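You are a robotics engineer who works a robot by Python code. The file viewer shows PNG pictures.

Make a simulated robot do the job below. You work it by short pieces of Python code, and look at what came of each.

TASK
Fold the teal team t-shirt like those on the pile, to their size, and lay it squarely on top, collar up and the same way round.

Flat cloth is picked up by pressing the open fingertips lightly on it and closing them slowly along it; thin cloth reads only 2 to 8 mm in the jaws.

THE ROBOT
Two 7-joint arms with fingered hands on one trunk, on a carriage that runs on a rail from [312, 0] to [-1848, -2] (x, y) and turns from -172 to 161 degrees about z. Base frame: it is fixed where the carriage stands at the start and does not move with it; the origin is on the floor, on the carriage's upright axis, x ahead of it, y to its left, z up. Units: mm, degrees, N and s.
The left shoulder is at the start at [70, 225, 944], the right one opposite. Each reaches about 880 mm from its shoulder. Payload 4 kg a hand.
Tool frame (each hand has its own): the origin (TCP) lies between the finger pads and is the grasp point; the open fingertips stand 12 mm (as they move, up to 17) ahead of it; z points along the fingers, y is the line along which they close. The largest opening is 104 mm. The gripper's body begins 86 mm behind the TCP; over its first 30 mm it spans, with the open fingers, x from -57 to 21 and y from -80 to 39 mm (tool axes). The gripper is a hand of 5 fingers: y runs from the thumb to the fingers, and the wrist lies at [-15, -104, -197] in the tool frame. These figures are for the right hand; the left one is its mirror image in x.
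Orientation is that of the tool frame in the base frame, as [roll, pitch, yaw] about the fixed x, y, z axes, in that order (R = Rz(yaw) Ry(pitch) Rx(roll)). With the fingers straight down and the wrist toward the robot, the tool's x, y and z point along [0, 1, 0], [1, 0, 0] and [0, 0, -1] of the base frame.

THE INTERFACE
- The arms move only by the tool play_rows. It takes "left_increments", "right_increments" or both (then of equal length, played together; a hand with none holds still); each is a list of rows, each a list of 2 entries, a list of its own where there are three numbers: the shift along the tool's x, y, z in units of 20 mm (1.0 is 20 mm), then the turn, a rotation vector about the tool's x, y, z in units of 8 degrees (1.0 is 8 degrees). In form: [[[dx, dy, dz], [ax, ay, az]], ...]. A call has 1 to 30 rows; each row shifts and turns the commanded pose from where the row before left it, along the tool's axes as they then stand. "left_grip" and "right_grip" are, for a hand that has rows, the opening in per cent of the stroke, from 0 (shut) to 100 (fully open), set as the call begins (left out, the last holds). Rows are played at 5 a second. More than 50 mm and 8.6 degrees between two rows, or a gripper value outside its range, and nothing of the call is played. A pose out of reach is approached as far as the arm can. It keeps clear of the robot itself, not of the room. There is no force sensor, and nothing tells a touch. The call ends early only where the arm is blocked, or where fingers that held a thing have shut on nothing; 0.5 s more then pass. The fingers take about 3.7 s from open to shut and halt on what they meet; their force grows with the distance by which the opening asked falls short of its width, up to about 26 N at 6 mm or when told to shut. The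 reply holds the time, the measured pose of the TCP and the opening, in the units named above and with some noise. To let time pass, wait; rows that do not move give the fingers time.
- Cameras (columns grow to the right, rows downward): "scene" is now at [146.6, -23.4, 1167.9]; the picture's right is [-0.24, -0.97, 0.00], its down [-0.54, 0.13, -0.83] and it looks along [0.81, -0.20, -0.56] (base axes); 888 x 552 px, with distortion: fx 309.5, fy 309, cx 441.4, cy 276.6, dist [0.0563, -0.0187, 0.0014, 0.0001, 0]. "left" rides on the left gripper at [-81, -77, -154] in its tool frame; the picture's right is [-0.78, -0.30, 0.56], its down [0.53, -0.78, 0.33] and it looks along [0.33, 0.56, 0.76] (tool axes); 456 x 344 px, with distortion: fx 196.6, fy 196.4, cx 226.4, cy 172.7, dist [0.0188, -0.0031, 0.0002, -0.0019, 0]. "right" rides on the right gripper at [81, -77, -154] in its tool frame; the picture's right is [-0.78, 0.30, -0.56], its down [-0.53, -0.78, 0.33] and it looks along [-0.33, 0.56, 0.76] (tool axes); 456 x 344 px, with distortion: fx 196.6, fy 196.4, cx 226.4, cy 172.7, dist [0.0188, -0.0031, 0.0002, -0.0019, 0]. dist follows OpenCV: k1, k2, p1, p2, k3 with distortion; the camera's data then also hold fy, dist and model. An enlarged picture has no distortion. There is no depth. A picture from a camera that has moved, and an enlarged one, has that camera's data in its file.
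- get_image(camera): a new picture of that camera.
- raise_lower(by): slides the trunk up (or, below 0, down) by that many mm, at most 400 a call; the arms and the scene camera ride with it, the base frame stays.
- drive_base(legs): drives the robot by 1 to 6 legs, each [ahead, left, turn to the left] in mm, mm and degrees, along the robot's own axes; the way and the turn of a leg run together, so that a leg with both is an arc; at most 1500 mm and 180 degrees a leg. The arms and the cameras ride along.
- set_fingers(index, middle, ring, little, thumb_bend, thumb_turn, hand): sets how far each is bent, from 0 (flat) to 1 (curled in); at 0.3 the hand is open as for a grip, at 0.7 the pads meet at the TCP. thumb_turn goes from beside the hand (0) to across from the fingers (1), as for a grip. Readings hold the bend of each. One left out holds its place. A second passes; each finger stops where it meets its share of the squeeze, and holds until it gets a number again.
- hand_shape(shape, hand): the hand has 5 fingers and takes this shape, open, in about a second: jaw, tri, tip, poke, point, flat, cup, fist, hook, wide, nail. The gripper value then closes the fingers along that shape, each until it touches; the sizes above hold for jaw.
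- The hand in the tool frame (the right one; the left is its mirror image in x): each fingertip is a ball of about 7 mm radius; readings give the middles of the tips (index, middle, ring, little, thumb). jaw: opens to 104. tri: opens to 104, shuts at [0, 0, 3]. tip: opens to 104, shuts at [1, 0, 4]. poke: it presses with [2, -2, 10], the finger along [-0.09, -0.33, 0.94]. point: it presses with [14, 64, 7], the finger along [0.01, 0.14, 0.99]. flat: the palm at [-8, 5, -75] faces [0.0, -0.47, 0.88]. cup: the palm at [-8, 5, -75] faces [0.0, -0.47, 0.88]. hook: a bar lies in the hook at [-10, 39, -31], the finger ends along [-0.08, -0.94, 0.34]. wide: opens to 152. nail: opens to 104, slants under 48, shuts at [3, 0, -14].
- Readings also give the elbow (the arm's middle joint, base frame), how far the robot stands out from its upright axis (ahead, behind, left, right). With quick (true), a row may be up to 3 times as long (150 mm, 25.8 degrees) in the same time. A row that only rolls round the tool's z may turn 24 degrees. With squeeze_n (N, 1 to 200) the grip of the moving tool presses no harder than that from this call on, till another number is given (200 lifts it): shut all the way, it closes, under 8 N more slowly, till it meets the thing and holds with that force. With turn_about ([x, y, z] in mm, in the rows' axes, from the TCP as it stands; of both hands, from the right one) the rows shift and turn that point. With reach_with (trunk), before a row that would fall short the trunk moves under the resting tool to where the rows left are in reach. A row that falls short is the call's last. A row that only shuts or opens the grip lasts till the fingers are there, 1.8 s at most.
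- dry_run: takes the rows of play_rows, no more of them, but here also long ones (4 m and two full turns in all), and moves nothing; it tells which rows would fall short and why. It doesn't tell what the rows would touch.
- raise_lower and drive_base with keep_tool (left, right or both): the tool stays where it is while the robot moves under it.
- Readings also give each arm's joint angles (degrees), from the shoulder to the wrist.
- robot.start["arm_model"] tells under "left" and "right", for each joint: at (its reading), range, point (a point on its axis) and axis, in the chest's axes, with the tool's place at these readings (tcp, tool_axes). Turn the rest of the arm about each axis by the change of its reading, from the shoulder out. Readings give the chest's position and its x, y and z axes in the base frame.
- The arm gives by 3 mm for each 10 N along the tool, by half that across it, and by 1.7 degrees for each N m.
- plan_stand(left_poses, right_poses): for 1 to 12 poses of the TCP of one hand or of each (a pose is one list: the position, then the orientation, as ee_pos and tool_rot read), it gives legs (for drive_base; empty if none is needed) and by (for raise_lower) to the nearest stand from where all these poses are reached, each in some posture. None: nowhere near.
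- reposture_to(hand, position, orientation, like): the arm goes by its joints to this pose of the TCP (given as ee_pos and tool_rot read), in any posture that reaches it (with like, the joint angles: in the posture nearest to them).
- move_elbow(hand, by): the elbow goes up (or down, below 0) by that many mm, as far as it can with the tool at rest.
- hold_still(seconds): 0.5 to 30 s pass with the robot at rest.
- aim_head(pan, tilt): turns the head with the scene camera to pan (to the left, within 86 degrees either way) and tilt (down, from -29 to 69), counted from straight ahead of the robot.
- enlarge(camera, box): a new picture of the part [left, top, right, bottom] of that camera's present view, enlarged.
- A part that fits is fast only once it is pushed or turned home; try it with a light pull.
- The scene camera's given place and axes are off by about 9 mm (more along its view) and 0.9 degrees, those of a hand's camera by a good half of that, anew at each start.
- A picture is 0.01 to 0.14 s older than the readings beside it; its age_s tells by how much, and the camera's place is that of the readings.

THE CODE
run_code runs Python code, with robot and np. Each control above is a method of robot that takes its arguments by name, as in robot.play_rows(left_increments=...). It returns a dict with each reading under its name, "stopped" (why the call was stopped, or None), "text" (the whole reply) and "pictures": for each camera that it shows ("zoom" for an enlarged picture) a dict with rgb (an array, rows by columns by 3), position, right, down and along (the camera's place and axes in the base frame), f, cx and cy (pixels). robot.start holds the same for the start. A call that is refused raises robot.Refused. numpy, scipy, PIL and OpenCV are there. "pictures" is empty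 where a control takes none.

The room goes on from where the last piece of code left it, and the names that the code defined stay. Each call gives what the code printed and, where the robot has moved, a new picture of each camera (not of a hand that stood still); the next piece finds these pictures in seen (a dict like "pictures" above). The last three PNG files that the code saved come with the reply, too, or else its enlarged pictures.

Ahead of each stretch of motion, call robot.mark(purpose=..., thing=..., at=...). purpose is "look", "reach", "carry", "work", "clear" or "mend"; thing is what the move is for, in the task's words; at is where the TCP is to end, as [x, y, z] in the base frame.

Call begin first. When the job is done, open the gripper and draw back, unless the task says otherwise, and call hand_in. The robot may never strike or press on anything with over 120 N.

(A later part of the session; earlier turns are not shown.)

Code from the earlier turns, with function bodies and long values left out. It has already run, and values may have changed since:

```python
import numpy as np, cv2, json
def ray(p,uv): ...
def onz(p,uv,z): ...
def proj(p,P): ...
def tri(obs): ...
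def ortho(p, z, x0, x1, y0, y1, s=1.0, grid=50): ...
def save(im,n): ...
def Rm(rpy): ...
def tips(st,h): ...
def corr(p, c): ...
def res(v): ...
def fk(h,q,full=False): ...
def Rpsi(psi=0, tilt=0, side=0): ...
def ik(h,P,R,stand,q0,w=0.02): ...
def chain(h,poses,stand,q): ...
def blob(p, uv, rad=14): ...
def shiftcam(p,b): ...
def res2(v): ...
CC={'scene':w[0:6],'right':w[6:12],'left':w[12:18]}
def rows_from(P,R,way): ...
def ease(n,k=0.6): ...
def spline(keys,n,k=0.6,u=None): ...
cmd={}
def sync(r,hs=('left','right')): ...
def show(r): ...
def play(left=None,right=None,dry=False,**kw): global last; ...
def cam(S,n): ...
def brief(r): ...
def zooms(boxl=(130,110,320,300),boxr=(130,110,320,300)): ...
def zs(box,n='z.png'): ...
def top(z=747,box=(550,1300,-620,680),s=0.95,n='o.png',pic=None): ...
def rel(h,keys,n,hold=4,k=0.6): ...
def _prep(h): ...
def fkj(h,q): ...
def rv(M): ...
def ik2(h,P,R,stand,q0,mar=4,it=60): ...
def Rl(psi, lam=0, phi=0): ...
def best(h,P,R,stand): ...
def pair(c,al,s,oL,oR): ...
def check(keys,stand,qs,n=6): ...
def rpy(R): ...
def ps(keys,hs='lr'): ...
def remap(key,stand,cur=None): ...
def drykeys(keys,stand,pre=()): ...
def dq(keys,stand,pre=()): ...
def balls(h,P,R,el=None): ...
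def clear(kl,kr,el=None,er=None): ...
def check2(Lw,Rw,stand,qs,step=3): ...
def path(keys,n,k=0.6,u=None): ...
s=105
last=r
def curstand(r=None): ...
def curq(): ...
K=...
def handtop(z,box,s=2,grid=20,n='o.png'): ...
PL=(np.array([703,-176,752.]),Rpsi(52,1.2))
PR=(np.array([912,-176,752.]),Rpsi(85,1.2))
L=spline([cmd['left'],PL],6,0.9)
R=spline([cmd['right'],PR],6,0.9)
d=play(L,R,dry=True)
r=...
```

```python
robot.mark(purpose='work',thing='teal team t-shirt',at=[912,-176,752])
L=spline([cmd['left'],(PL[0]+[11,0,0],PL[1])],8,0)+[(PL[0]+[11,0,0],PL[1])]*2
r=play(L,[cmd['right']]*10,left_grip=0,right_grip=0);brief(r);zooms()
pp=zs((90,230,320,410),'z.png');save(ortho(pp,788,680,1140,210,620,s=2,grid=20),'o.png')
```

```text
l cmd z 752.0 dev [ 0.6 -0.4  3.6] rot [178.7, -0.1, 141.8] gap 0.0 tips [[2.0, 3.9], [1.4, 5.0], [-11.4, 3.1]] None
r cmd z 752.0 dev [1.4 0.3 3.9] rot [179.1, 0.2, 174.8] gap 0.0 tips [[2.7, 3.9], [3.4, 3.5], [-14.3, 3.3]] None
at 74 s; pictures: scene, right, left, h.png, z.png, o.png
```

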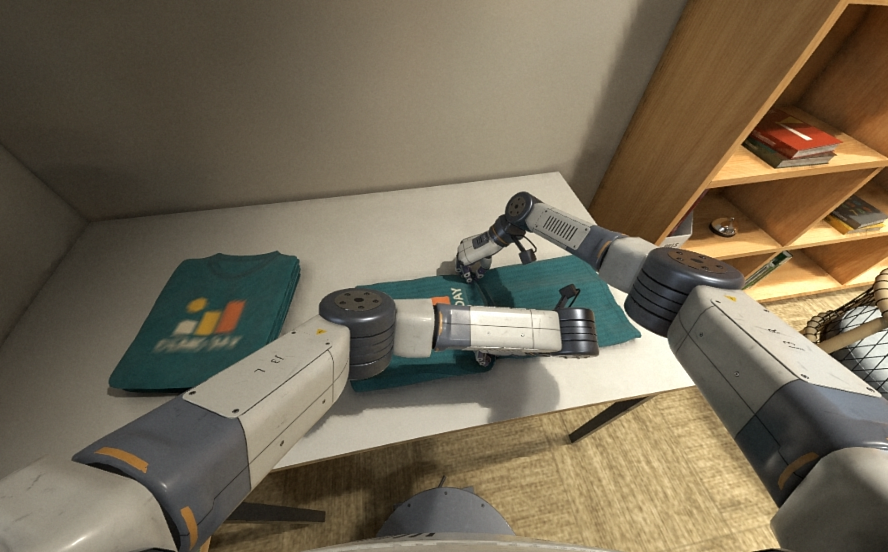

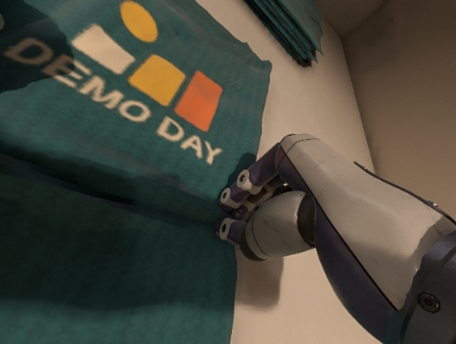

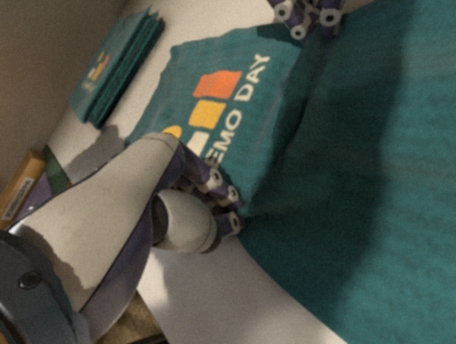

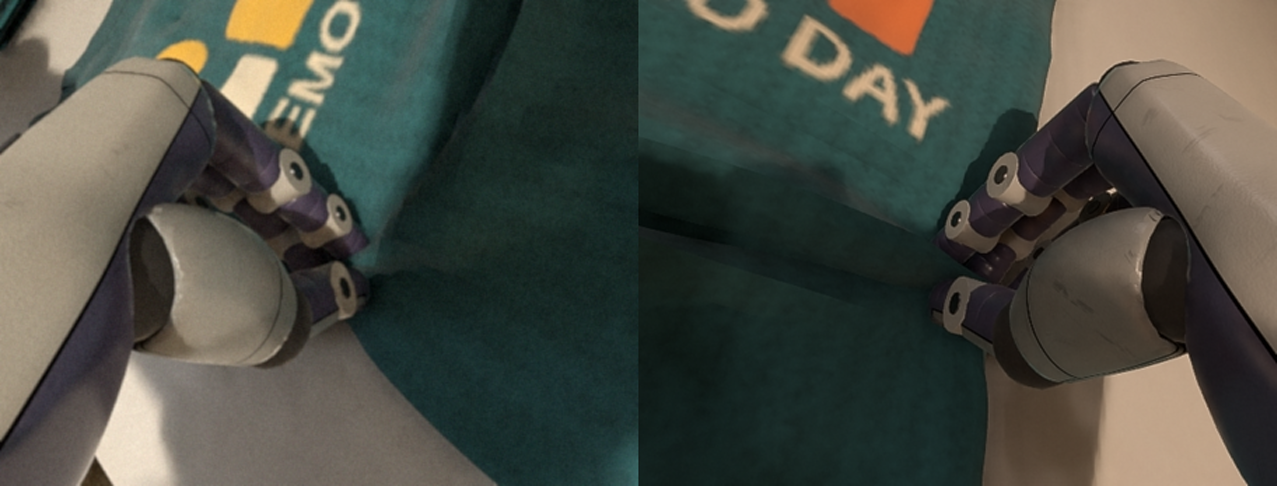

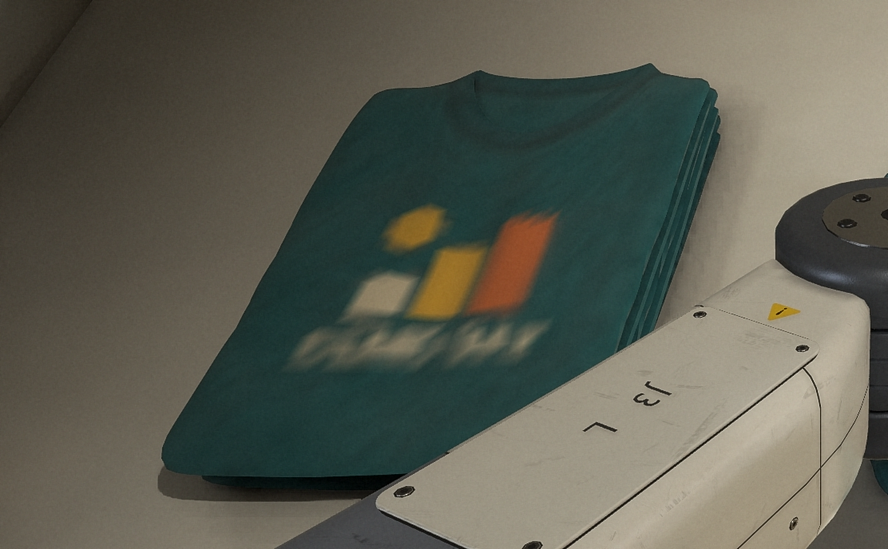

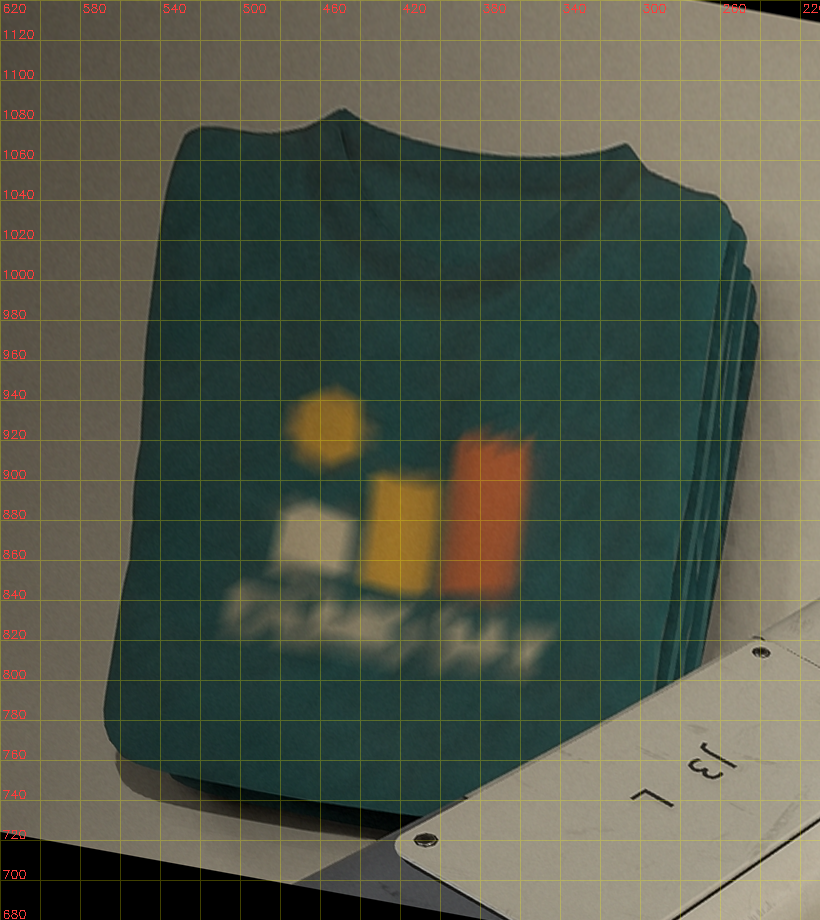

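```python
robot.mark(purpose='work',thing='teal team t-shirt',at=[950,-10,1100])
s=100
K=[(cmd['left'],cmd['right']),pair((814,-168,790),90,s,(49,0,0),(85,0,0)),pair((822,-128,870),90,s,(40,5,0),(84,0,0)),pair((850,-20,1085),89,s,(24,20,-20),(76,12,30)),pair((885,30,1150),80,s,(14,28,-10),(68,20,30))]
L,R=path(K,30,0.5)
q_=check2(L,R,curstand(),curq(),3);d=play(L,R,dry=True)
if 'every row' in d['text']:
    r=play(L[:10],R[:10]);show(r);zooms((0,0,456,344),(0,0,456,344))
```

```text
0 [ 714. -175.  761.] [ 912. -175.  761.] e 0 0 clear 12 [  59.  -13.  -99.   71.   43. -113.  149.] [ 65.  15. -83.  41. 113. -63. -83.]
3 [ 714. -167.  794.] [ 914. -167.  794.] e 0 0 clear 11 [  66.  -11. -101.   79.   50. -113.  151.] [ 68.  17. -84.  47. 112. -63. -77.]
6 [ 717. -148.  834.] [ 918. -148.  834.] e 0 0 clear 13 [  74.   -8. -105.   90.   56. -113.  154.] [ 72.  17. -84.  52. 111. -64. -71.]
9 [ 723. -123.  880.] [ 923. -123.  880.] e 0 0 clear 21 [  83.   -4. -106.  101.   60. -113.  156.] [ 76.  16. -84.  56. 111. -64. -64.]
12 [728. -99. 932.] [928. -97. 932.] e 0 0 clear 36 [  92.    1. -106.  111.   64. -113.  157.] [ 80.  17. -83.  61. 110. -62. -57.]
15 [734. -74. 987.] [934. -71. 987.] e 0 0 clear 55 [ 100.    6. -104.  120.   66. -113.  156.] [ 84.  16. -82.  64. 109. -61. -50.]
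18 [ 741.  -48. 1038.] [ 941.  -45. 1038.] e 0 0 clear 75 [ 107.   12. -101.  127.   66. -113.  153.] [ 88.  14. -81.  65. 109. -60. -45.]
21 [ 749.  -21. 1081.] [ 949.  -24. 1081.] e 0 0 clear 77 [ 112.   20.  -98.  133.   66. -112.  147.] [ 92.  12. -80.  64. 108. -59. -41.]
24 [ 762.    8. 1115.] [ 962.   -6. 1115.] e 0 0 clear 75 [ 117.   27.  -98.  137.   63. -110.  139.] [ 94.  10. -80.  63. 107. -55. -37.]
27 [ 778.   34. 1139.] [ 976.    7. 1139.] e 0 0 clear 76 [ 120.   34.  -99.  140.   59. -108.  130.] [ 96.   8. -79.  61. 106. -53. -34.]
29 [ 787.   47. 1150.] [ 983.   13. 1150.] e 0 0 clear 78 [ 122.   37. -100.  141.   56. -106.  126.] [ 97.   7. -79.  60. 105. -51. -33.]
every row is in reach
left fingertips at the last pose, as now bent (base frame): [[793.0, 41.0, 1150.0], [788.0, 57.0, 1145.0], [782.0, 74.0, 1145.0], [774.0, 90.0, 1155.0], [779.0, 45.0, 1142.0]]
right fingertips at the last pose, as now bent (base frame): [[981.0, 19.0, 1147.0], [998.0, 13.0, 1150.0], [1009.0, 2.0, 1157.0], [1020.0, -4.0, 1172.0], [981.0, 1.0, 1144.0]]
t 77.1 stopped None
left [724.0, -123.8, 880.7] [175.8, 3.7, 129.2] gap 0.0 dev [ 0.9 -0.6  1. ] q [  81.   -3. -104.  101.   58. -115.  155.]
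   tips [[-6.9, 3.1, 3.4], [11.2, 1.4, 5.0], [28.2, 0.3, -0.1], [43.5, 1.7, -13.0], [0.2, -10.6, 3.7]] z [878.  875.1 879.  891.  876.2]
right [924.3, -123.6, 880.6] [179.7, 0.2, 173.7] gap 0.0 dev [ 1.2 -0.4  0.9] q [ 76.  16. -84.  56. 110. -65. -64.]
   tips [[5.7, 2.7, 3.9], [-12.3, 4.1, 5.3], [-28.1, -0.2, 0.4], [-43.2, 1.6, -12.2], [-1.0, -13.0, 2.8]] z [876.7 875.4 880.3 893.  877.7]
at 77 s; pictures: scene, right, left, h.png
```

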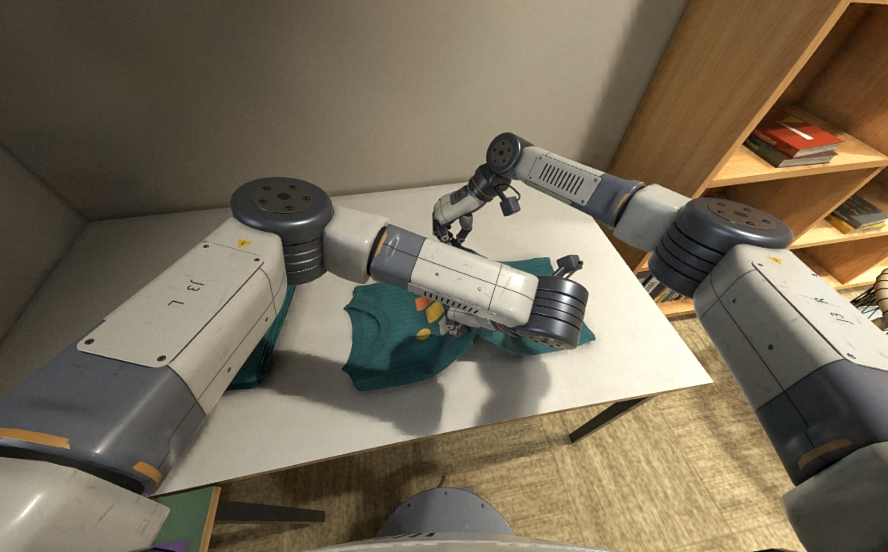

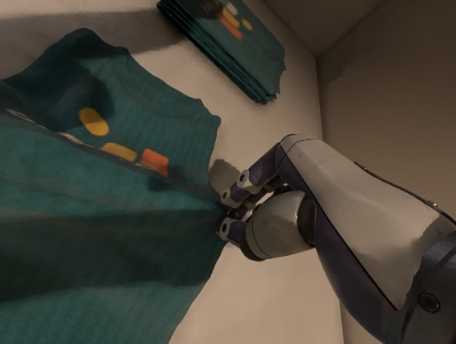

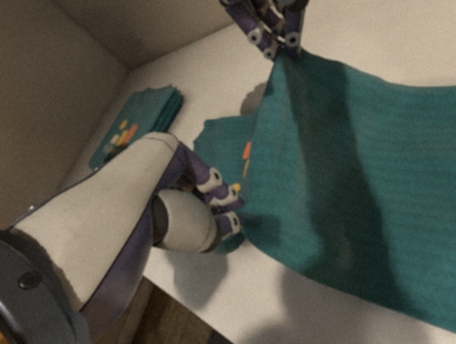

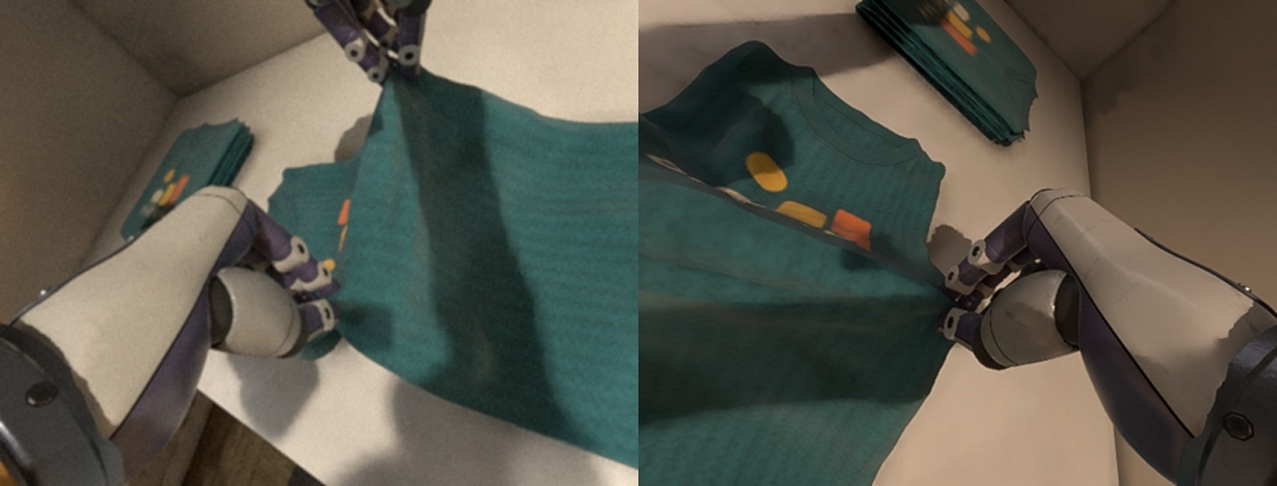

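```python
p=zs((330,250,620,410),'z0.png')
r=play(L[10:],R[10:]);show(r);print(r['left_elbow'],r['right_elbow']);zooms((0,0,456,344),(0,0,456,344))
```

```text
t 82.5 stopped None
left [787.3, 46.7, 1150.3] [154.1, 11.1, 101.4] gap 0.0 dev [ 0.8 -0.7  0.3] q [ 133.   35. -111.  141.   60.  -97.  131.]
   tips [[-6.9, 3.1, 3.4], [10.5, 0.7, 4.7], [28.2, 0.3, -0.1], [43.5, 1.7, -13.0], [0.2, -10.6, 3.7]] z [1150.  1144.4 1145.1 1154.1 1142.5]
right [984.2, 13.2, 1150.7] [164.0, 11.9, 156.3] gap 0.0 dev [0.7 0.6 0.7] q [ 97.   7. -79.  60. 105. -52. -33.]
   tips [[5.7, 2.7, 3.9], [-14.5, 4.2, 6.6], [-28.1, -0.2, 0.4], [-43.2, 1.6, -12.2], [-2.4, -12.9, 2.8]] z [1146.6 1148.6 1156.1 1171.5 1145.1]
[661.0, 346.0, 1387.0] [663.0, -318.0, 1236.0]
at 84 s; pictures: scene, right, left, z0.png, h.png
```

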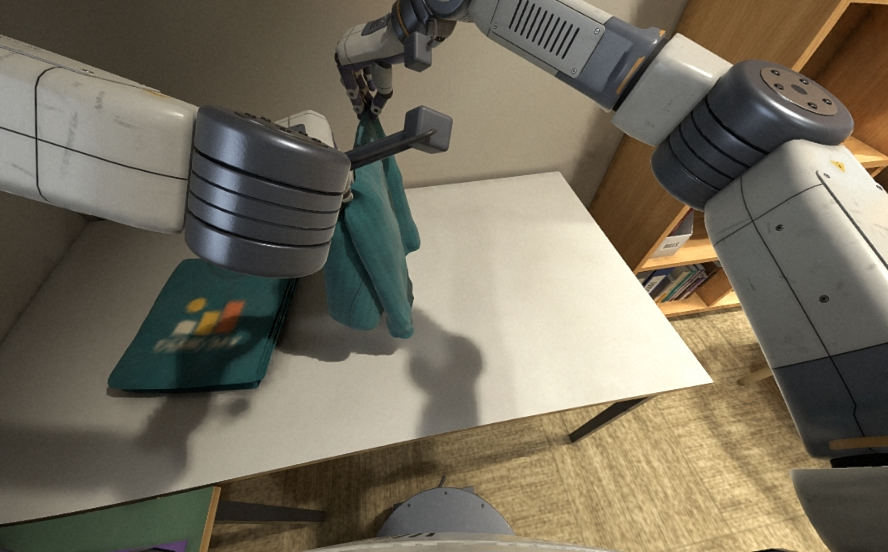

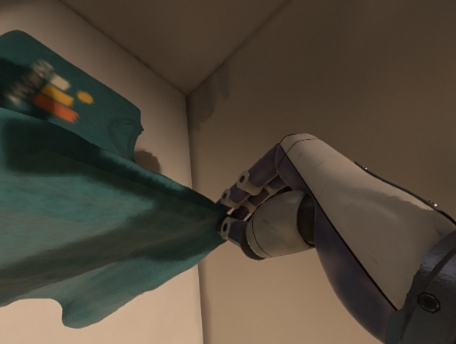

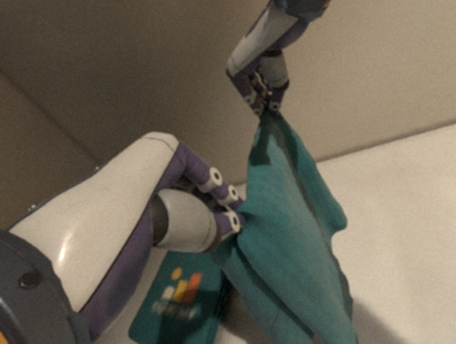

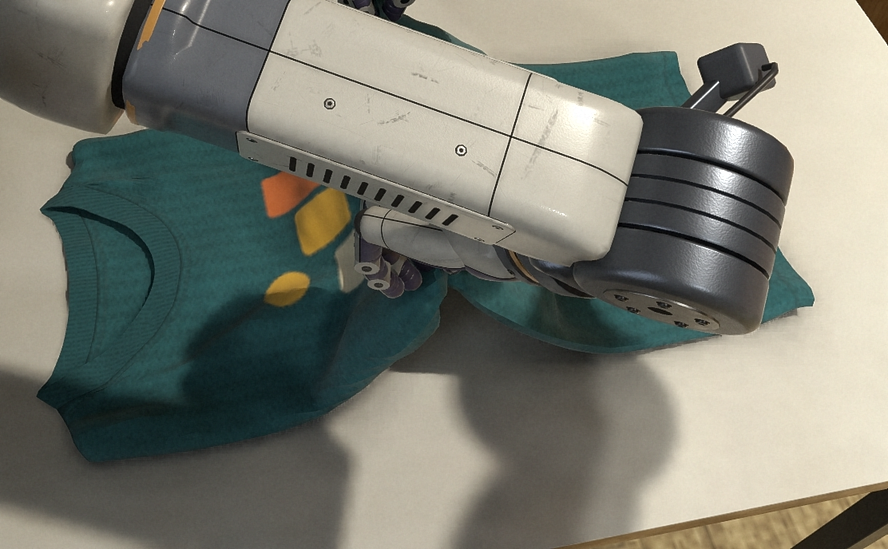

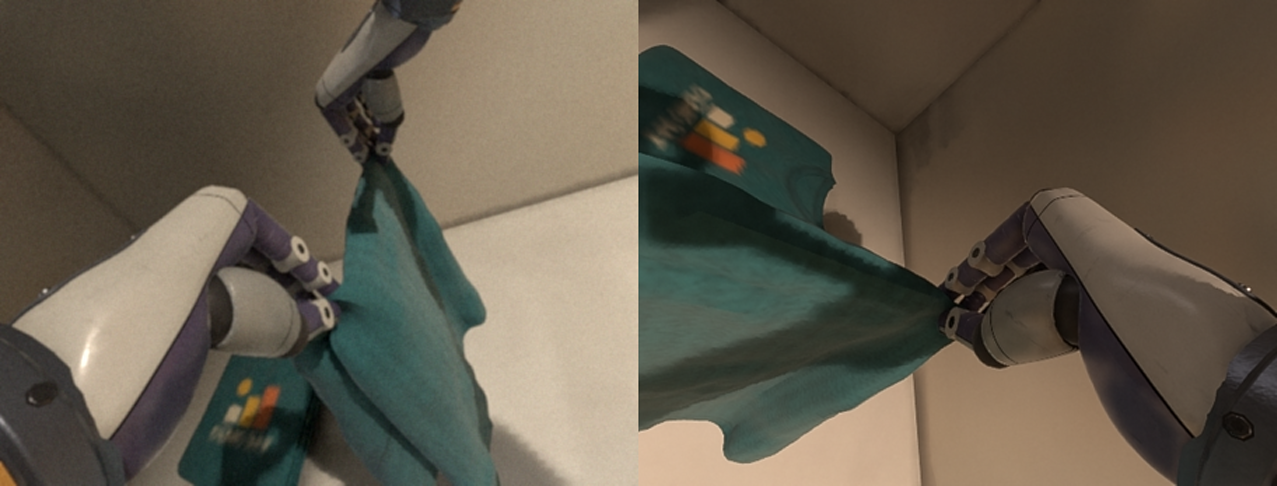

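```python
p=zs((250,80,520,380),'z.png')
for h in('left','right'):
    pc=robot.get_image(camera=h)['pictures'][h];im=cv2.resize(pc['rgb'],None,fx=2,fy=2,interpolation=cv2.INTER_CUBIC)
    a,b=tips(last,'left')[[0,4]].mean(0),tips(last,'right')[[0,4]].mean(0)
    for dz,c in((0,(255,0,0)),(25,(255,255,0)),(50,(0,255,0))):
        t=np.linspace(0,1,15)[:,None];P=a*(1-t)+b*t-np.array([0,0,1])*dz*4*t*(1-t)
        for u in proj(corr(pc,CC[h]),P):cv2.circle(im,(int(u[0]*2),int(u[1]*2)),2,c,-1)
    save(im,h+'.png')
```

```text
at 84 s; pictures: z.png, left.png, right.png
```

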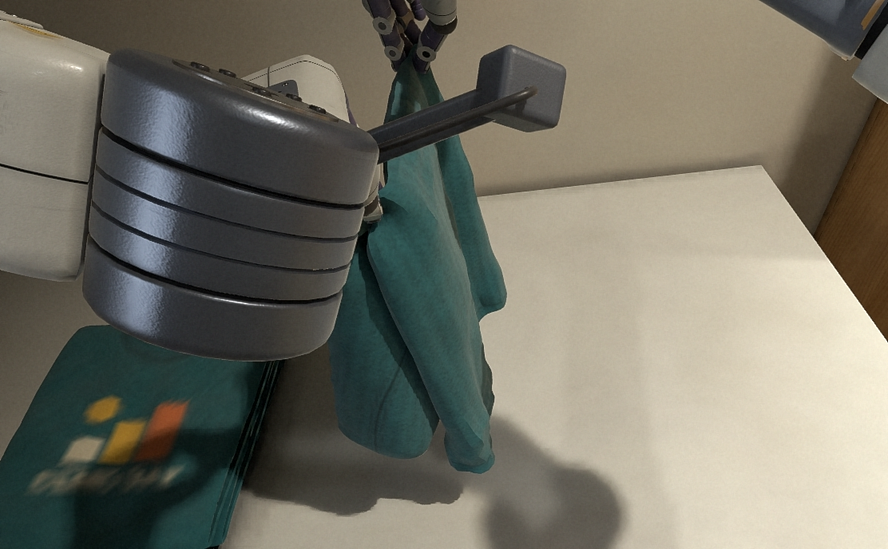

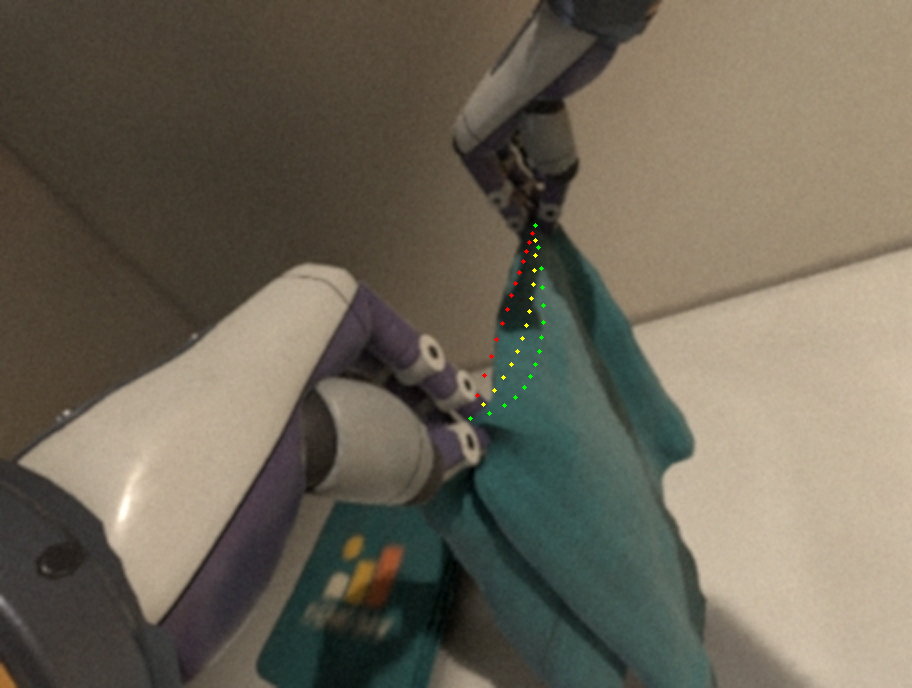

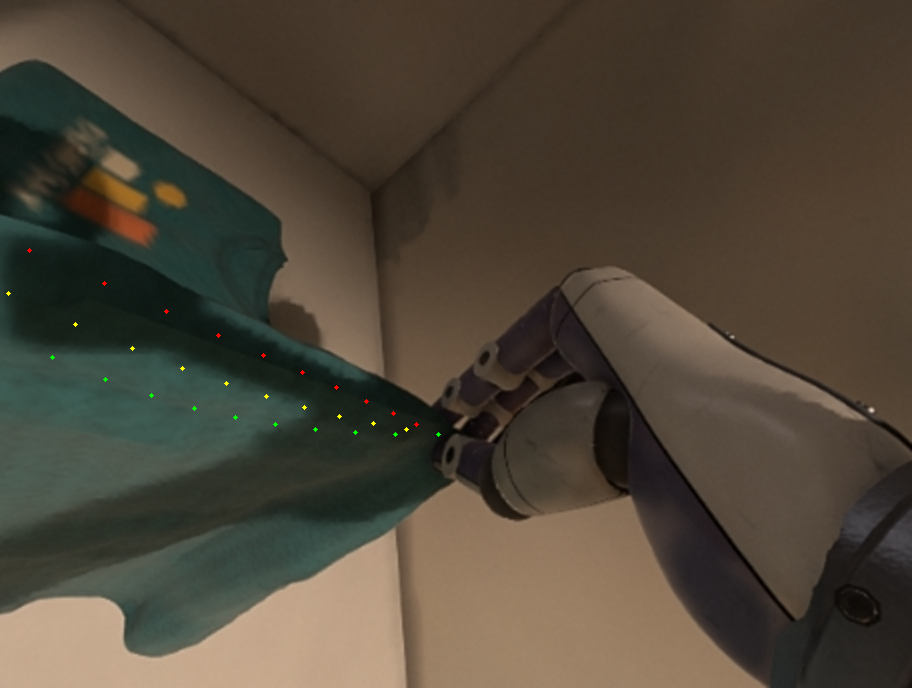

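```python
robot.mark(purpose='carry',thing='teal team t-shirt',at=[1075,282,1150])
ql,qr=curq()
for hd in (-3,4,11):
    ql,e1,el=ik2('left',*cmd['left'],(308,hd,1192),ql,2);qr,e2,er=ik2('right',*cmd['right'],(308,hd,1192),qr,2);print(hd,e1,e2,ql.round(),qr.round())
r=robot.drive_base(legs=[[0,0,21.5]],keep_tool='both');last=r;show(r);print(curstand(),r['robot x, y, heading'],r['left_elbow'],r['right_elbow'])
```

```text
-3 0.06035833456284419 0.00804269797796379 [ 131.   27. -108.  136.   59.  -93.  129.] [ 97.  20. -81.  71. 102. -50. -26.]
4 0.045742445098157086 0.005002899422123002 [ 129.   21. -106.  131.   57.  -89.  128.] [ 98.  31. -83.  80.  99. -49. -20.]
11 0.0397842745937691 0.004314555463436962 [ 128.   14. -104.  126.   56.  -85.  125.] [ 99.  43. -84.  87.  97. -49. -16.]
t 87.5 stopped None
left [786.0, 49.9, 1150.8] [154.1, 10.9, 102.0] gap 0.0 dev [-0.5  2.5  0.8] q [ 127.   14. -104.  126.   56.  -85.  125.]
   tips [[-6.9, 3.1, 3.4], [10.5, 0.7, 4.7], [28.2, 0.3, -0.1], [43.5, 1.7, -13.0], [0.2, -10.6, 3.7]] z [1150.4 1145.  1145.7 1154.8 1142.9]
right [984.1, 17.8, 1150.6] [163.8, 12.2, 156.7] gap 0.0 dev [0.6 5.2 0.6] q [ 99.  43. -84.  87.  97. -49. -16.]
   tips [[5.7, 2.7, 3.9], [-14.5, 4.2, 6.6], [-28.1, -0.2, 0.4], [-43.2, 1.6, -12.2], [-2.4, -12.9, 2.8]] z [1146.5 1148.6 1156.1 1171.6 1145. ]
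(307.6, np.float64(11.531298109784752), 1193.1) [310.5, -1.5, 11.5] [583.0, 350.0, 1391.0] [718.0, -367.0, 1238.0]
at 88 s; pictures: scene, right, left
```

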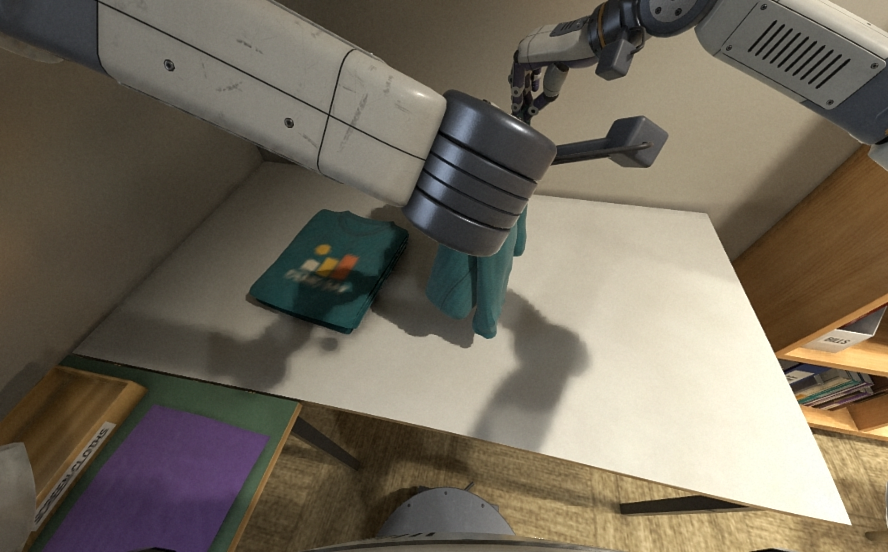

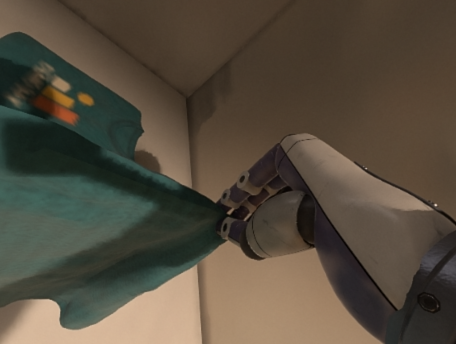

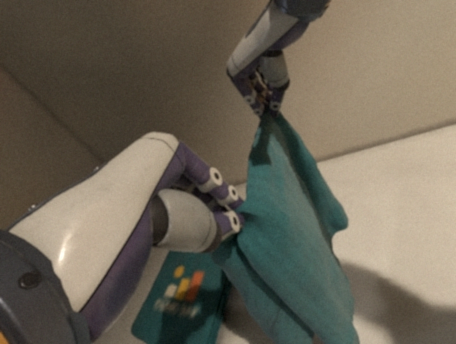

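```python
sync(last)
pp=zs((225,190,435,345),'z.png');save(ortho(pp,788,680,1140,210,620,s=2,grid=20),'o.png')
AL=-7.1;uu=np.array([np.cos(np.radians(AL)),np.sin(np.radians(AL)),0]);vv=np.array([-uu[1],uu[0],0]);O=np.array([735,431.5,0])-6*vv
def at(u,z): return O+u*uu+[0,0,z]
s=102
K1=[(cmd['left'],cmd['right']),pair((945,105,1163),52,s,(0,34,-5),(48,25,28)),pair((1030,240,1165),15,s,(-18,44,3),(25,36,24)),pair(at(376,1148),AL,s,(-30,52,10),(12,45,22))]
L1_,R1_=path(K1,30,0.7)
K2=[K1[-1],pair(at(362,1110),AL,s,(-30,50,10),(12,44,24)),pair(at(282,1026),AL,s,(-32,36,10),(12,32,32)),pair(at(182,932),AL,s,(-34,22,8),(12,20,40)),pair(at(92,856),AL,s,(-35,10,5),(12,10,45)),pair(at(20,816),AL,s,(-35,3,0),(12,4,45))]
L2_,R2_=path(K2,30,0.4)
q_=check2(L1_,R1_,curstand(),curq(),4);q_=check2(L2_,R2_,curstand(),q_,4)
d=play(L1_[1::2]+L2_[1::2],R1_[1::2]+R2_[1::2],dry=True)
```

```text
0 [ 790.   56. 1152.] [ 986.   18. 1151.] e 0 0 clear 78 [ 127.   15. -105.  126.   55.  -84.  124.] [ 99.  43. -84.  87.  97. -48. -15.]
4 [ 816.   97. 1157.] [1003.   24. 1157.] e 0 0 clear 89 [ 127.   23. -109.  127.   47.  -77.  116.] [100.  42. -86.  87.  90. -45.  -5.]
8 [ 859.  159. 1163.] [1023.   40. 1163.] e 0 0 clear 102 [ 126.   35. -115.  124.   37.  -62.  104.] [102.  39. -89.  87.  76. -42.  16.]
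12 [ 915.  232. 1164.] [1038.   70. 1164.] e 0 0 clear 97 [ 125.   43. -121.  115.   28.  -45.   92.] [100.  35. -89.  87.  57. -42.  39.]
16 [ 978.  308. 1165.] [1050.  119. 1165.] e 0 0 clear 84 [ 121.   45. -124.   99.   20.  -25.   84.] [ 97.  26. -87.  84.  38. -48.  60.]
20 [1037.  379. 1163.] [1066.  174. 1163.] e 0 0 clear 82 [ 114.   43. -122.   79.   12.   -7.   80.] [ 94.  16. -86.  75.  26. -53.  72.]
24 [1085.  438. 1155.] [1082.  231. 1155.] e 0 0 clear 79 [ 105.   38. -115.   57.    7.    8.   75.] [ 92.   4. -86.  62.  17. -52.  80.]
28 [1116.  475. 1149.] [1093.  272. 1149.] e 0 0 clear 78 [  98.   31. -110.   35.    6.   22.   69.] [ 90.  -6. -86.  48.  12. -50.  85.]
29 [1120.  480. 1148.] [1095.  278. 1148.] e 0 0 clear 77 [  97.   29. -110.   30.    6.   25.   69.] [ 90.  -7. -86.  45.  11. -49.  86.]
0 [1117.  481. 1138.] [1092.  278. 1138.] e 0 0 clear 78 [  96.   30. -109.   32.    6.   24.   68.] [ 89.  -7. -86.  46.  10. -50.  87.]
4 [1094.  484. 1091.] [1069.  281. 1091.] e 0 0 clear 80 [  96.   35. -112.   41.    5.   21.   69.] [ 86.  -5. -87.  52.  10. -53.  89.]
8 [1045.  490. 1043.] [1020.  287. 1043.] e 0 0 clear 82 [ 100.   41. -121.   53.    3.   19.   76.] [ 83.  -3. -87.  61.  14. -59.  89.]
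12 [990. 496. 990.] [965. 294. 990.] e 0 0 clear 82 [ 103.   47. -129.   62.    2.   20.   80.] [ 79.  -3. -87.  68.  18. -65.  89.]
16 [933. 504. 937.] [908. 301. 937.] e 0 0 clear 81 [ 104.   51. -136.   68.   -0.   22.   82.] [ 75.  -5. -89.  72.  20. -71.  91.]
20 [877. 511. 886.] [851. 308. 886.] e 0 0 clear 74 [ 104.   54. -141.   72.   -2.   24.   84.] [ 71.  -8. -91.  73.  22. -75.  92.]
24 [823. 517. 846.] [798. 315. 846.] e 0 0 clear 68 [ 104.   57. -145.   75.   -5.   26.   87.] [ 67. -12. -93.  72.  23. -79.  93.]
28 [776. 523. 821.] [751. 321. 821.] e 0 0 clear 61 [ 103.   61. -145.   78.  -14.   27.   92.] [ 64. -15. -95.  72.  24. -83.  94.]
29 [767. 524. 816.] [741. 322. 816.] e 0 0 clear 60 [ 103.   62. -145.   79.  -15.   28.   93.] [ 63. -16. -95.  72.  24. -84.  95.]
every row is in reach
left fingertips at the last pose, as now bent (base frame): [[765.0, 517.0, 812.0], [774.0, 533.0, 812.0], [783.0, 547.0, 816.0], [792.0, 559.0, 830.0], [759.0, 530.0, 811.0]]
right fingertips at the last pose, as now bent (base frame): [[743.0, 328.0, 812.0], [748.0, 309.0, 810.0], [747.0, 294.0, 815.0], [752.0, 279.0, 826.0], [729.0, 317.0, 812.0]]
at 88 s; pictures: scene, z.png, o.png
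```

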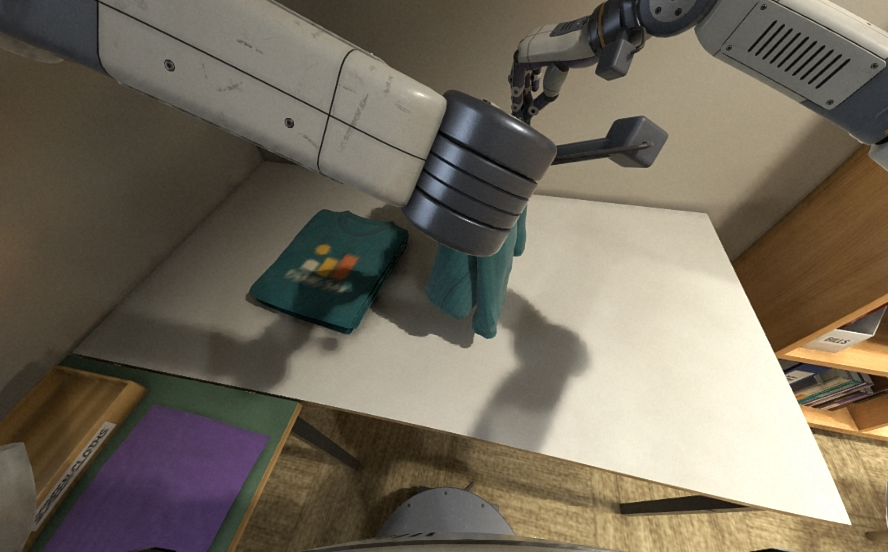

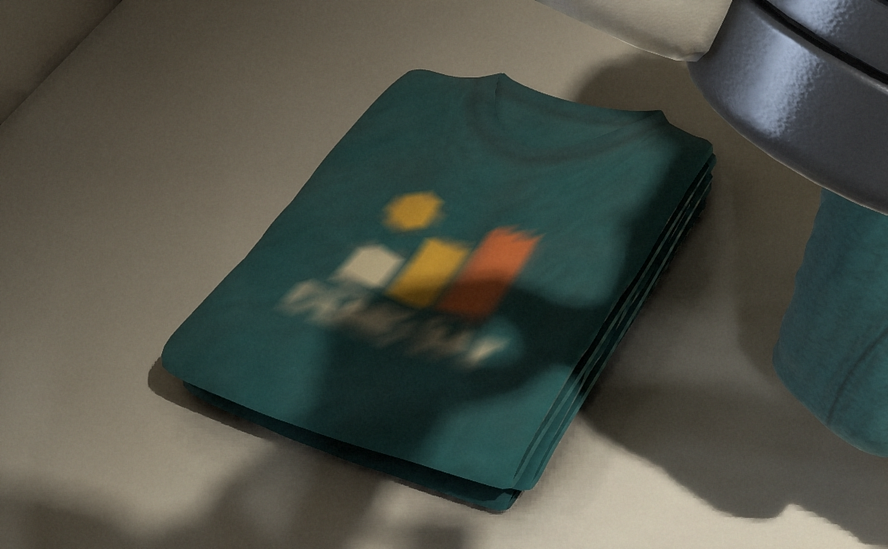

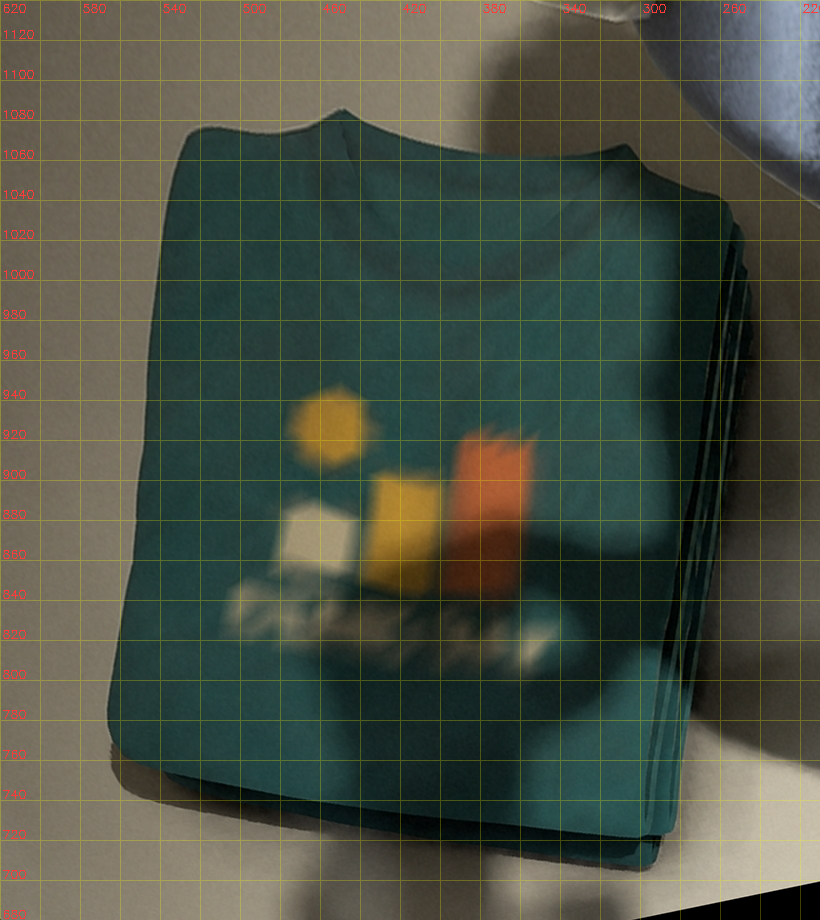

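```python
robot.mark(purpose='carry',thing='teal team t-shirt',at=R1_[-1][0].round().tolist())
r=play(L1_,R1_);show(r);print(r['left_elbow'],r['right_elbow'])
p=zs((225,40,485,345),'z.png');zooms((0,0,456,344),(0,0,456,344))
```

```text
t 94.7 stopped None
left [1119.6, 480.6, 1147.8] [135.5, -30.4, 72.8] gap 0.0 dev [-0.4  0.3 -0.2] q [  98.   29. -111.   31.    7.   25.   68.]
   tips [[-6.9, 3.1, 3.4], [10.5, 0.7, 4.7], [28.2, 0.3, -0.1], [43.5, 1.7, -13.0], [1.4, -9.0, 3.2]] z [1144.1 1150.6 1162.3 1178.8 1141.1]
right [1094.7, 278.2, 1147.8] [135.6, -7.0, 105.1] gap 0.0 dev [-0.1  0.3 -0.2] q [ 90.  -7. -85.  45.  12. -49.  85.]
   tips [[6.9, 2.3, 4.1], [-11.1, 4.2, 5.7], [-28.1, -0.2, 0.4], [-43.2, 1.6, -12.2], [-2.2, -10.4, 2.9]] z [1147.3 1145.3 1144.  1152.3 1138.3]
[600.0, 442.0, 1224.0] [736.0, -77.0, 1195.0]
at 96 s; pictures: scene, right, left, z.png, h.png
```

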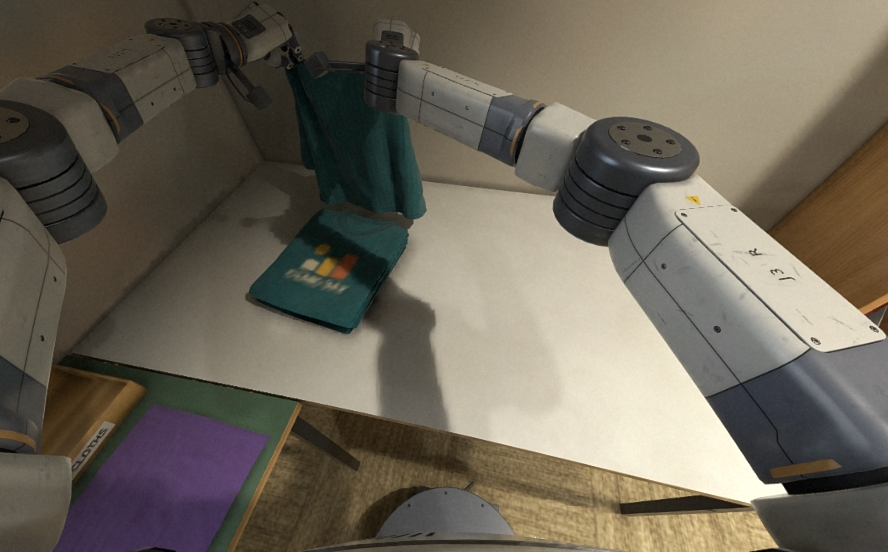

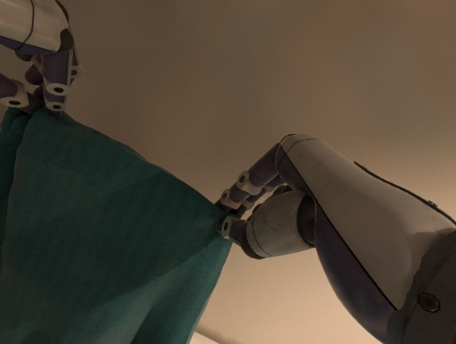

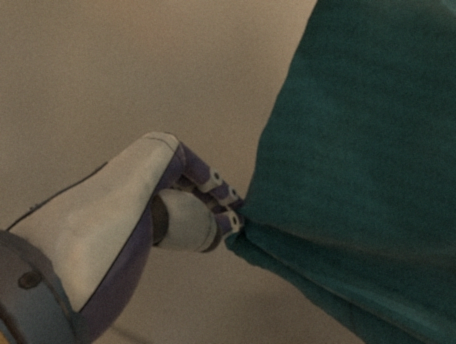

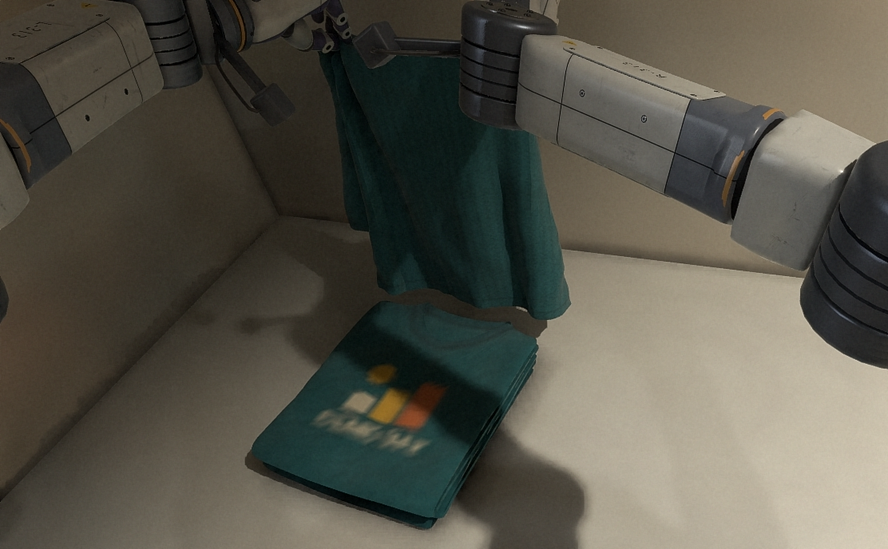

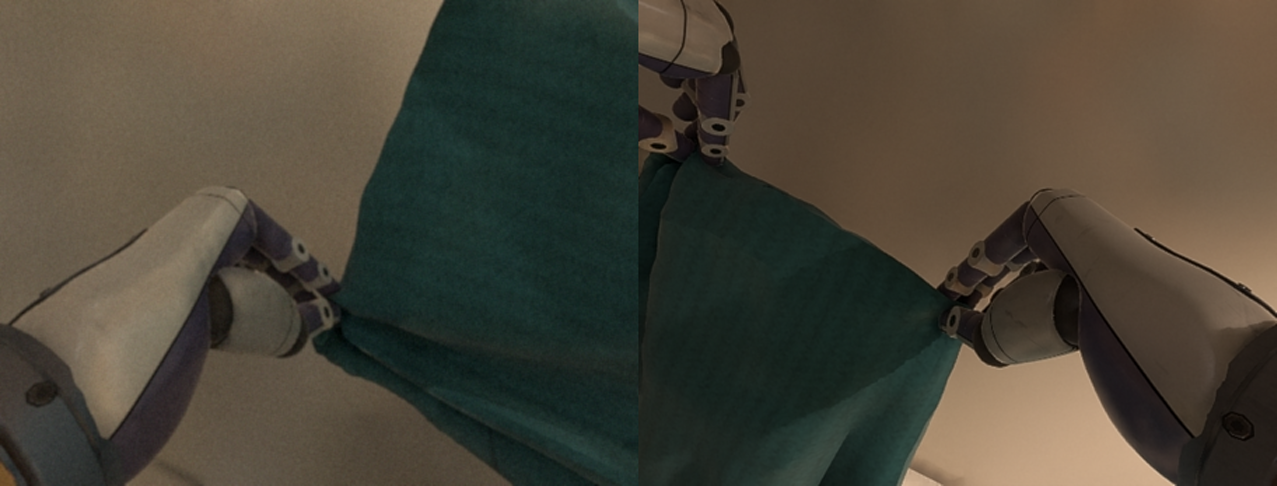

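```python
def bright(im,g=0.6): return (255*(im/255.)**g).astype(np.uint8)
pz=zs((270,50,450,250),'z.png');save(bright(pz['rgb']),'z.png')
def uv_(P): 
    d=np.atleast_2d(P)-np.array([735,431.5,0]);return np.c_[d@uu,d@vv,d[:,2]].round(0)
for z in (810,825,840):
    print(z,uv_(onz(p,[(385,293),(440,291),(485,308),(530,312),(548,319),(570,300)],z)).tolist())
for z in (830,860,890): print(z,uv_(onz(p,[(352,228)],z)).tolist())
print(uv_(tips(last,'left')[[0,1,4]]),uv_(tips(last,'right')[[0,1,4]]))
```

```text
810 [[323.0, 118.0, 810.0], [355.0, 39.0, 810.0], [341.0, -46.0, 810.0], [354.0, -115.0, 810.0], [348.0, -147.0, 810.0], [400.0, -163.0, 810.0]]
825 [[308.0, 104.0, 825.0], [339.0, 26.0, 825.0], [326.0, -56.0, 825.0], [339.0, -123.0, 825.0], [333.0, -154.0, 825.0], [383.0, -170.0, 825.0]]
840 [[294.0, 90.0, 840.0], [324.0, 14.0, 840.0], [311.0, -66.0, 840.0], [323.0, -131.0, 840.0], [318.0, -161.0, 840.0], [366.0, -177.0, 840.0]]
830 [[434.0, 244.0, 830.0]]
860 [[398.0, 208.0, 860.0]]
890 [[362.0, 172.0, 890.0]]
[[ 379.   90. 1144.]
 [ 381.  106. 1151.]
 [ 372.  102. 1141.]] [[ 377.  -99. 1147.]
 [ 386. -115. 1145.]
 [ 371. -111. 1138.]]
at 96 s; pictures: z.png
```

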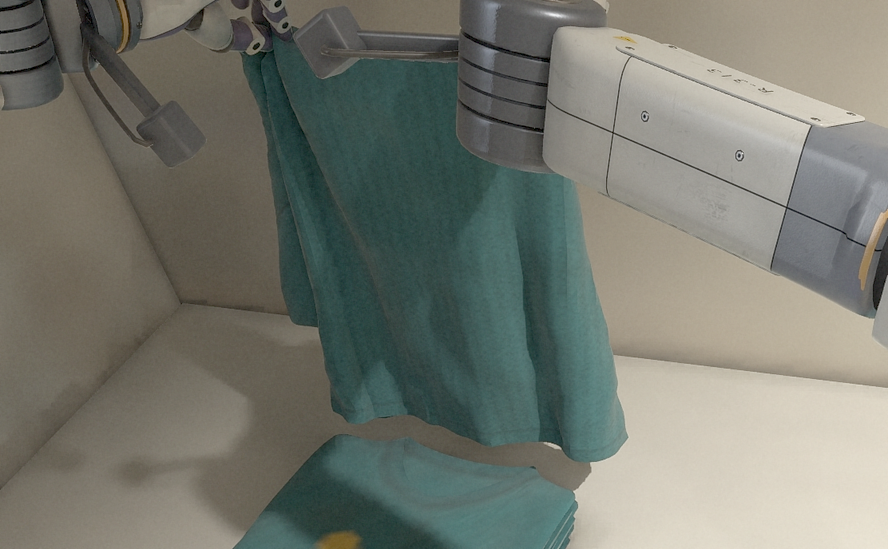

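```python
K2=[(cmd['left'],cmd['right']),pair(at(370,1121),AL,s,(-30,51,10),(12,45,23)),pair(at(335,1104),AL,s,(-31,46,10),(12,40,26)),pair(at(280,1054),AL,s,(-32,37,10),(12,32,32)),pair(at(180,954),AL,s,(-34,23,8),(12,20,40)),pair(at(95,872),AL,s,(-35,11,5),(12,10,45)),pair(at(20,818),AL,s,(-35,3,0),(12,4,45))]
L2_,R2_=path(K2,30,0.3)
robot.mark(purpose='carry',thing='teal team t-shirt',at=R2_[-1][0].round().tolist())
d=play(L2_,R2_,dry=True)
r=play(L2_[:13],R2_[:13]);show(r);print(uv_(cmd['left'][0]))
pz=zs((225,110,465,345),'z.png');save(bright(pz['rgb']),'z.png')
```

```text
every row is in reach
left fingertips at the last pose, as now bent (base frame): [[765.0, 517.0, 814.0], [774.0, 533.0, 814.0], [782.0, 547.0, 819.0], [792.0, 559.0, 832.0], [760.0, 530.0, 814.0]]
right fingertips at the last pose, as now bent (base frame): [[743.0, 329.0, 814.0], [749.0, 312.0, 812.0], [747.0, 294.0, 817.0], [752.0, 279.0, 828.0], [731.0, 317.0, 814.0]]
t 99.1 stopped None
left [976.5, 497.9, 1005.9] [156.5, -19.6, 61.4] gap 0.0 dev [-0.4 -0.2 -0.4] q [ 108.   48. -133.   66.    1.   20.   82.]
   tips [[-6.9, 3.1, 3.4], [10.5, 0.7, 4.7], [28.2, 0.3, -0.1], [43.5, 1.7, -13.0], [1.4, -9.0, 3.2]] z [1001.8 1005.6 1015.6 1032.4 1000.2]
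right [951.8, 295.8, 1005.3] [155.7, -10.0, 104.2] gap 0.0 dev [ 0.1  0.1 -1. ] q [ 80.  -3. -86.  70.  20. -69.  88.]
   tips [[6.9, 2.3, 4.1], [-11.1, 4.2, 5.7], [-28.1, -0.2, 0.4], [-43.2, 1.6, -12.2], [-3.2, -11.2, 2.2]] z [1003.8 1000.  1000.  1009.4  998.2]
[[ 232.   96. 1006.]]
at 100 s; pictures: scene, right, left, z.png
```

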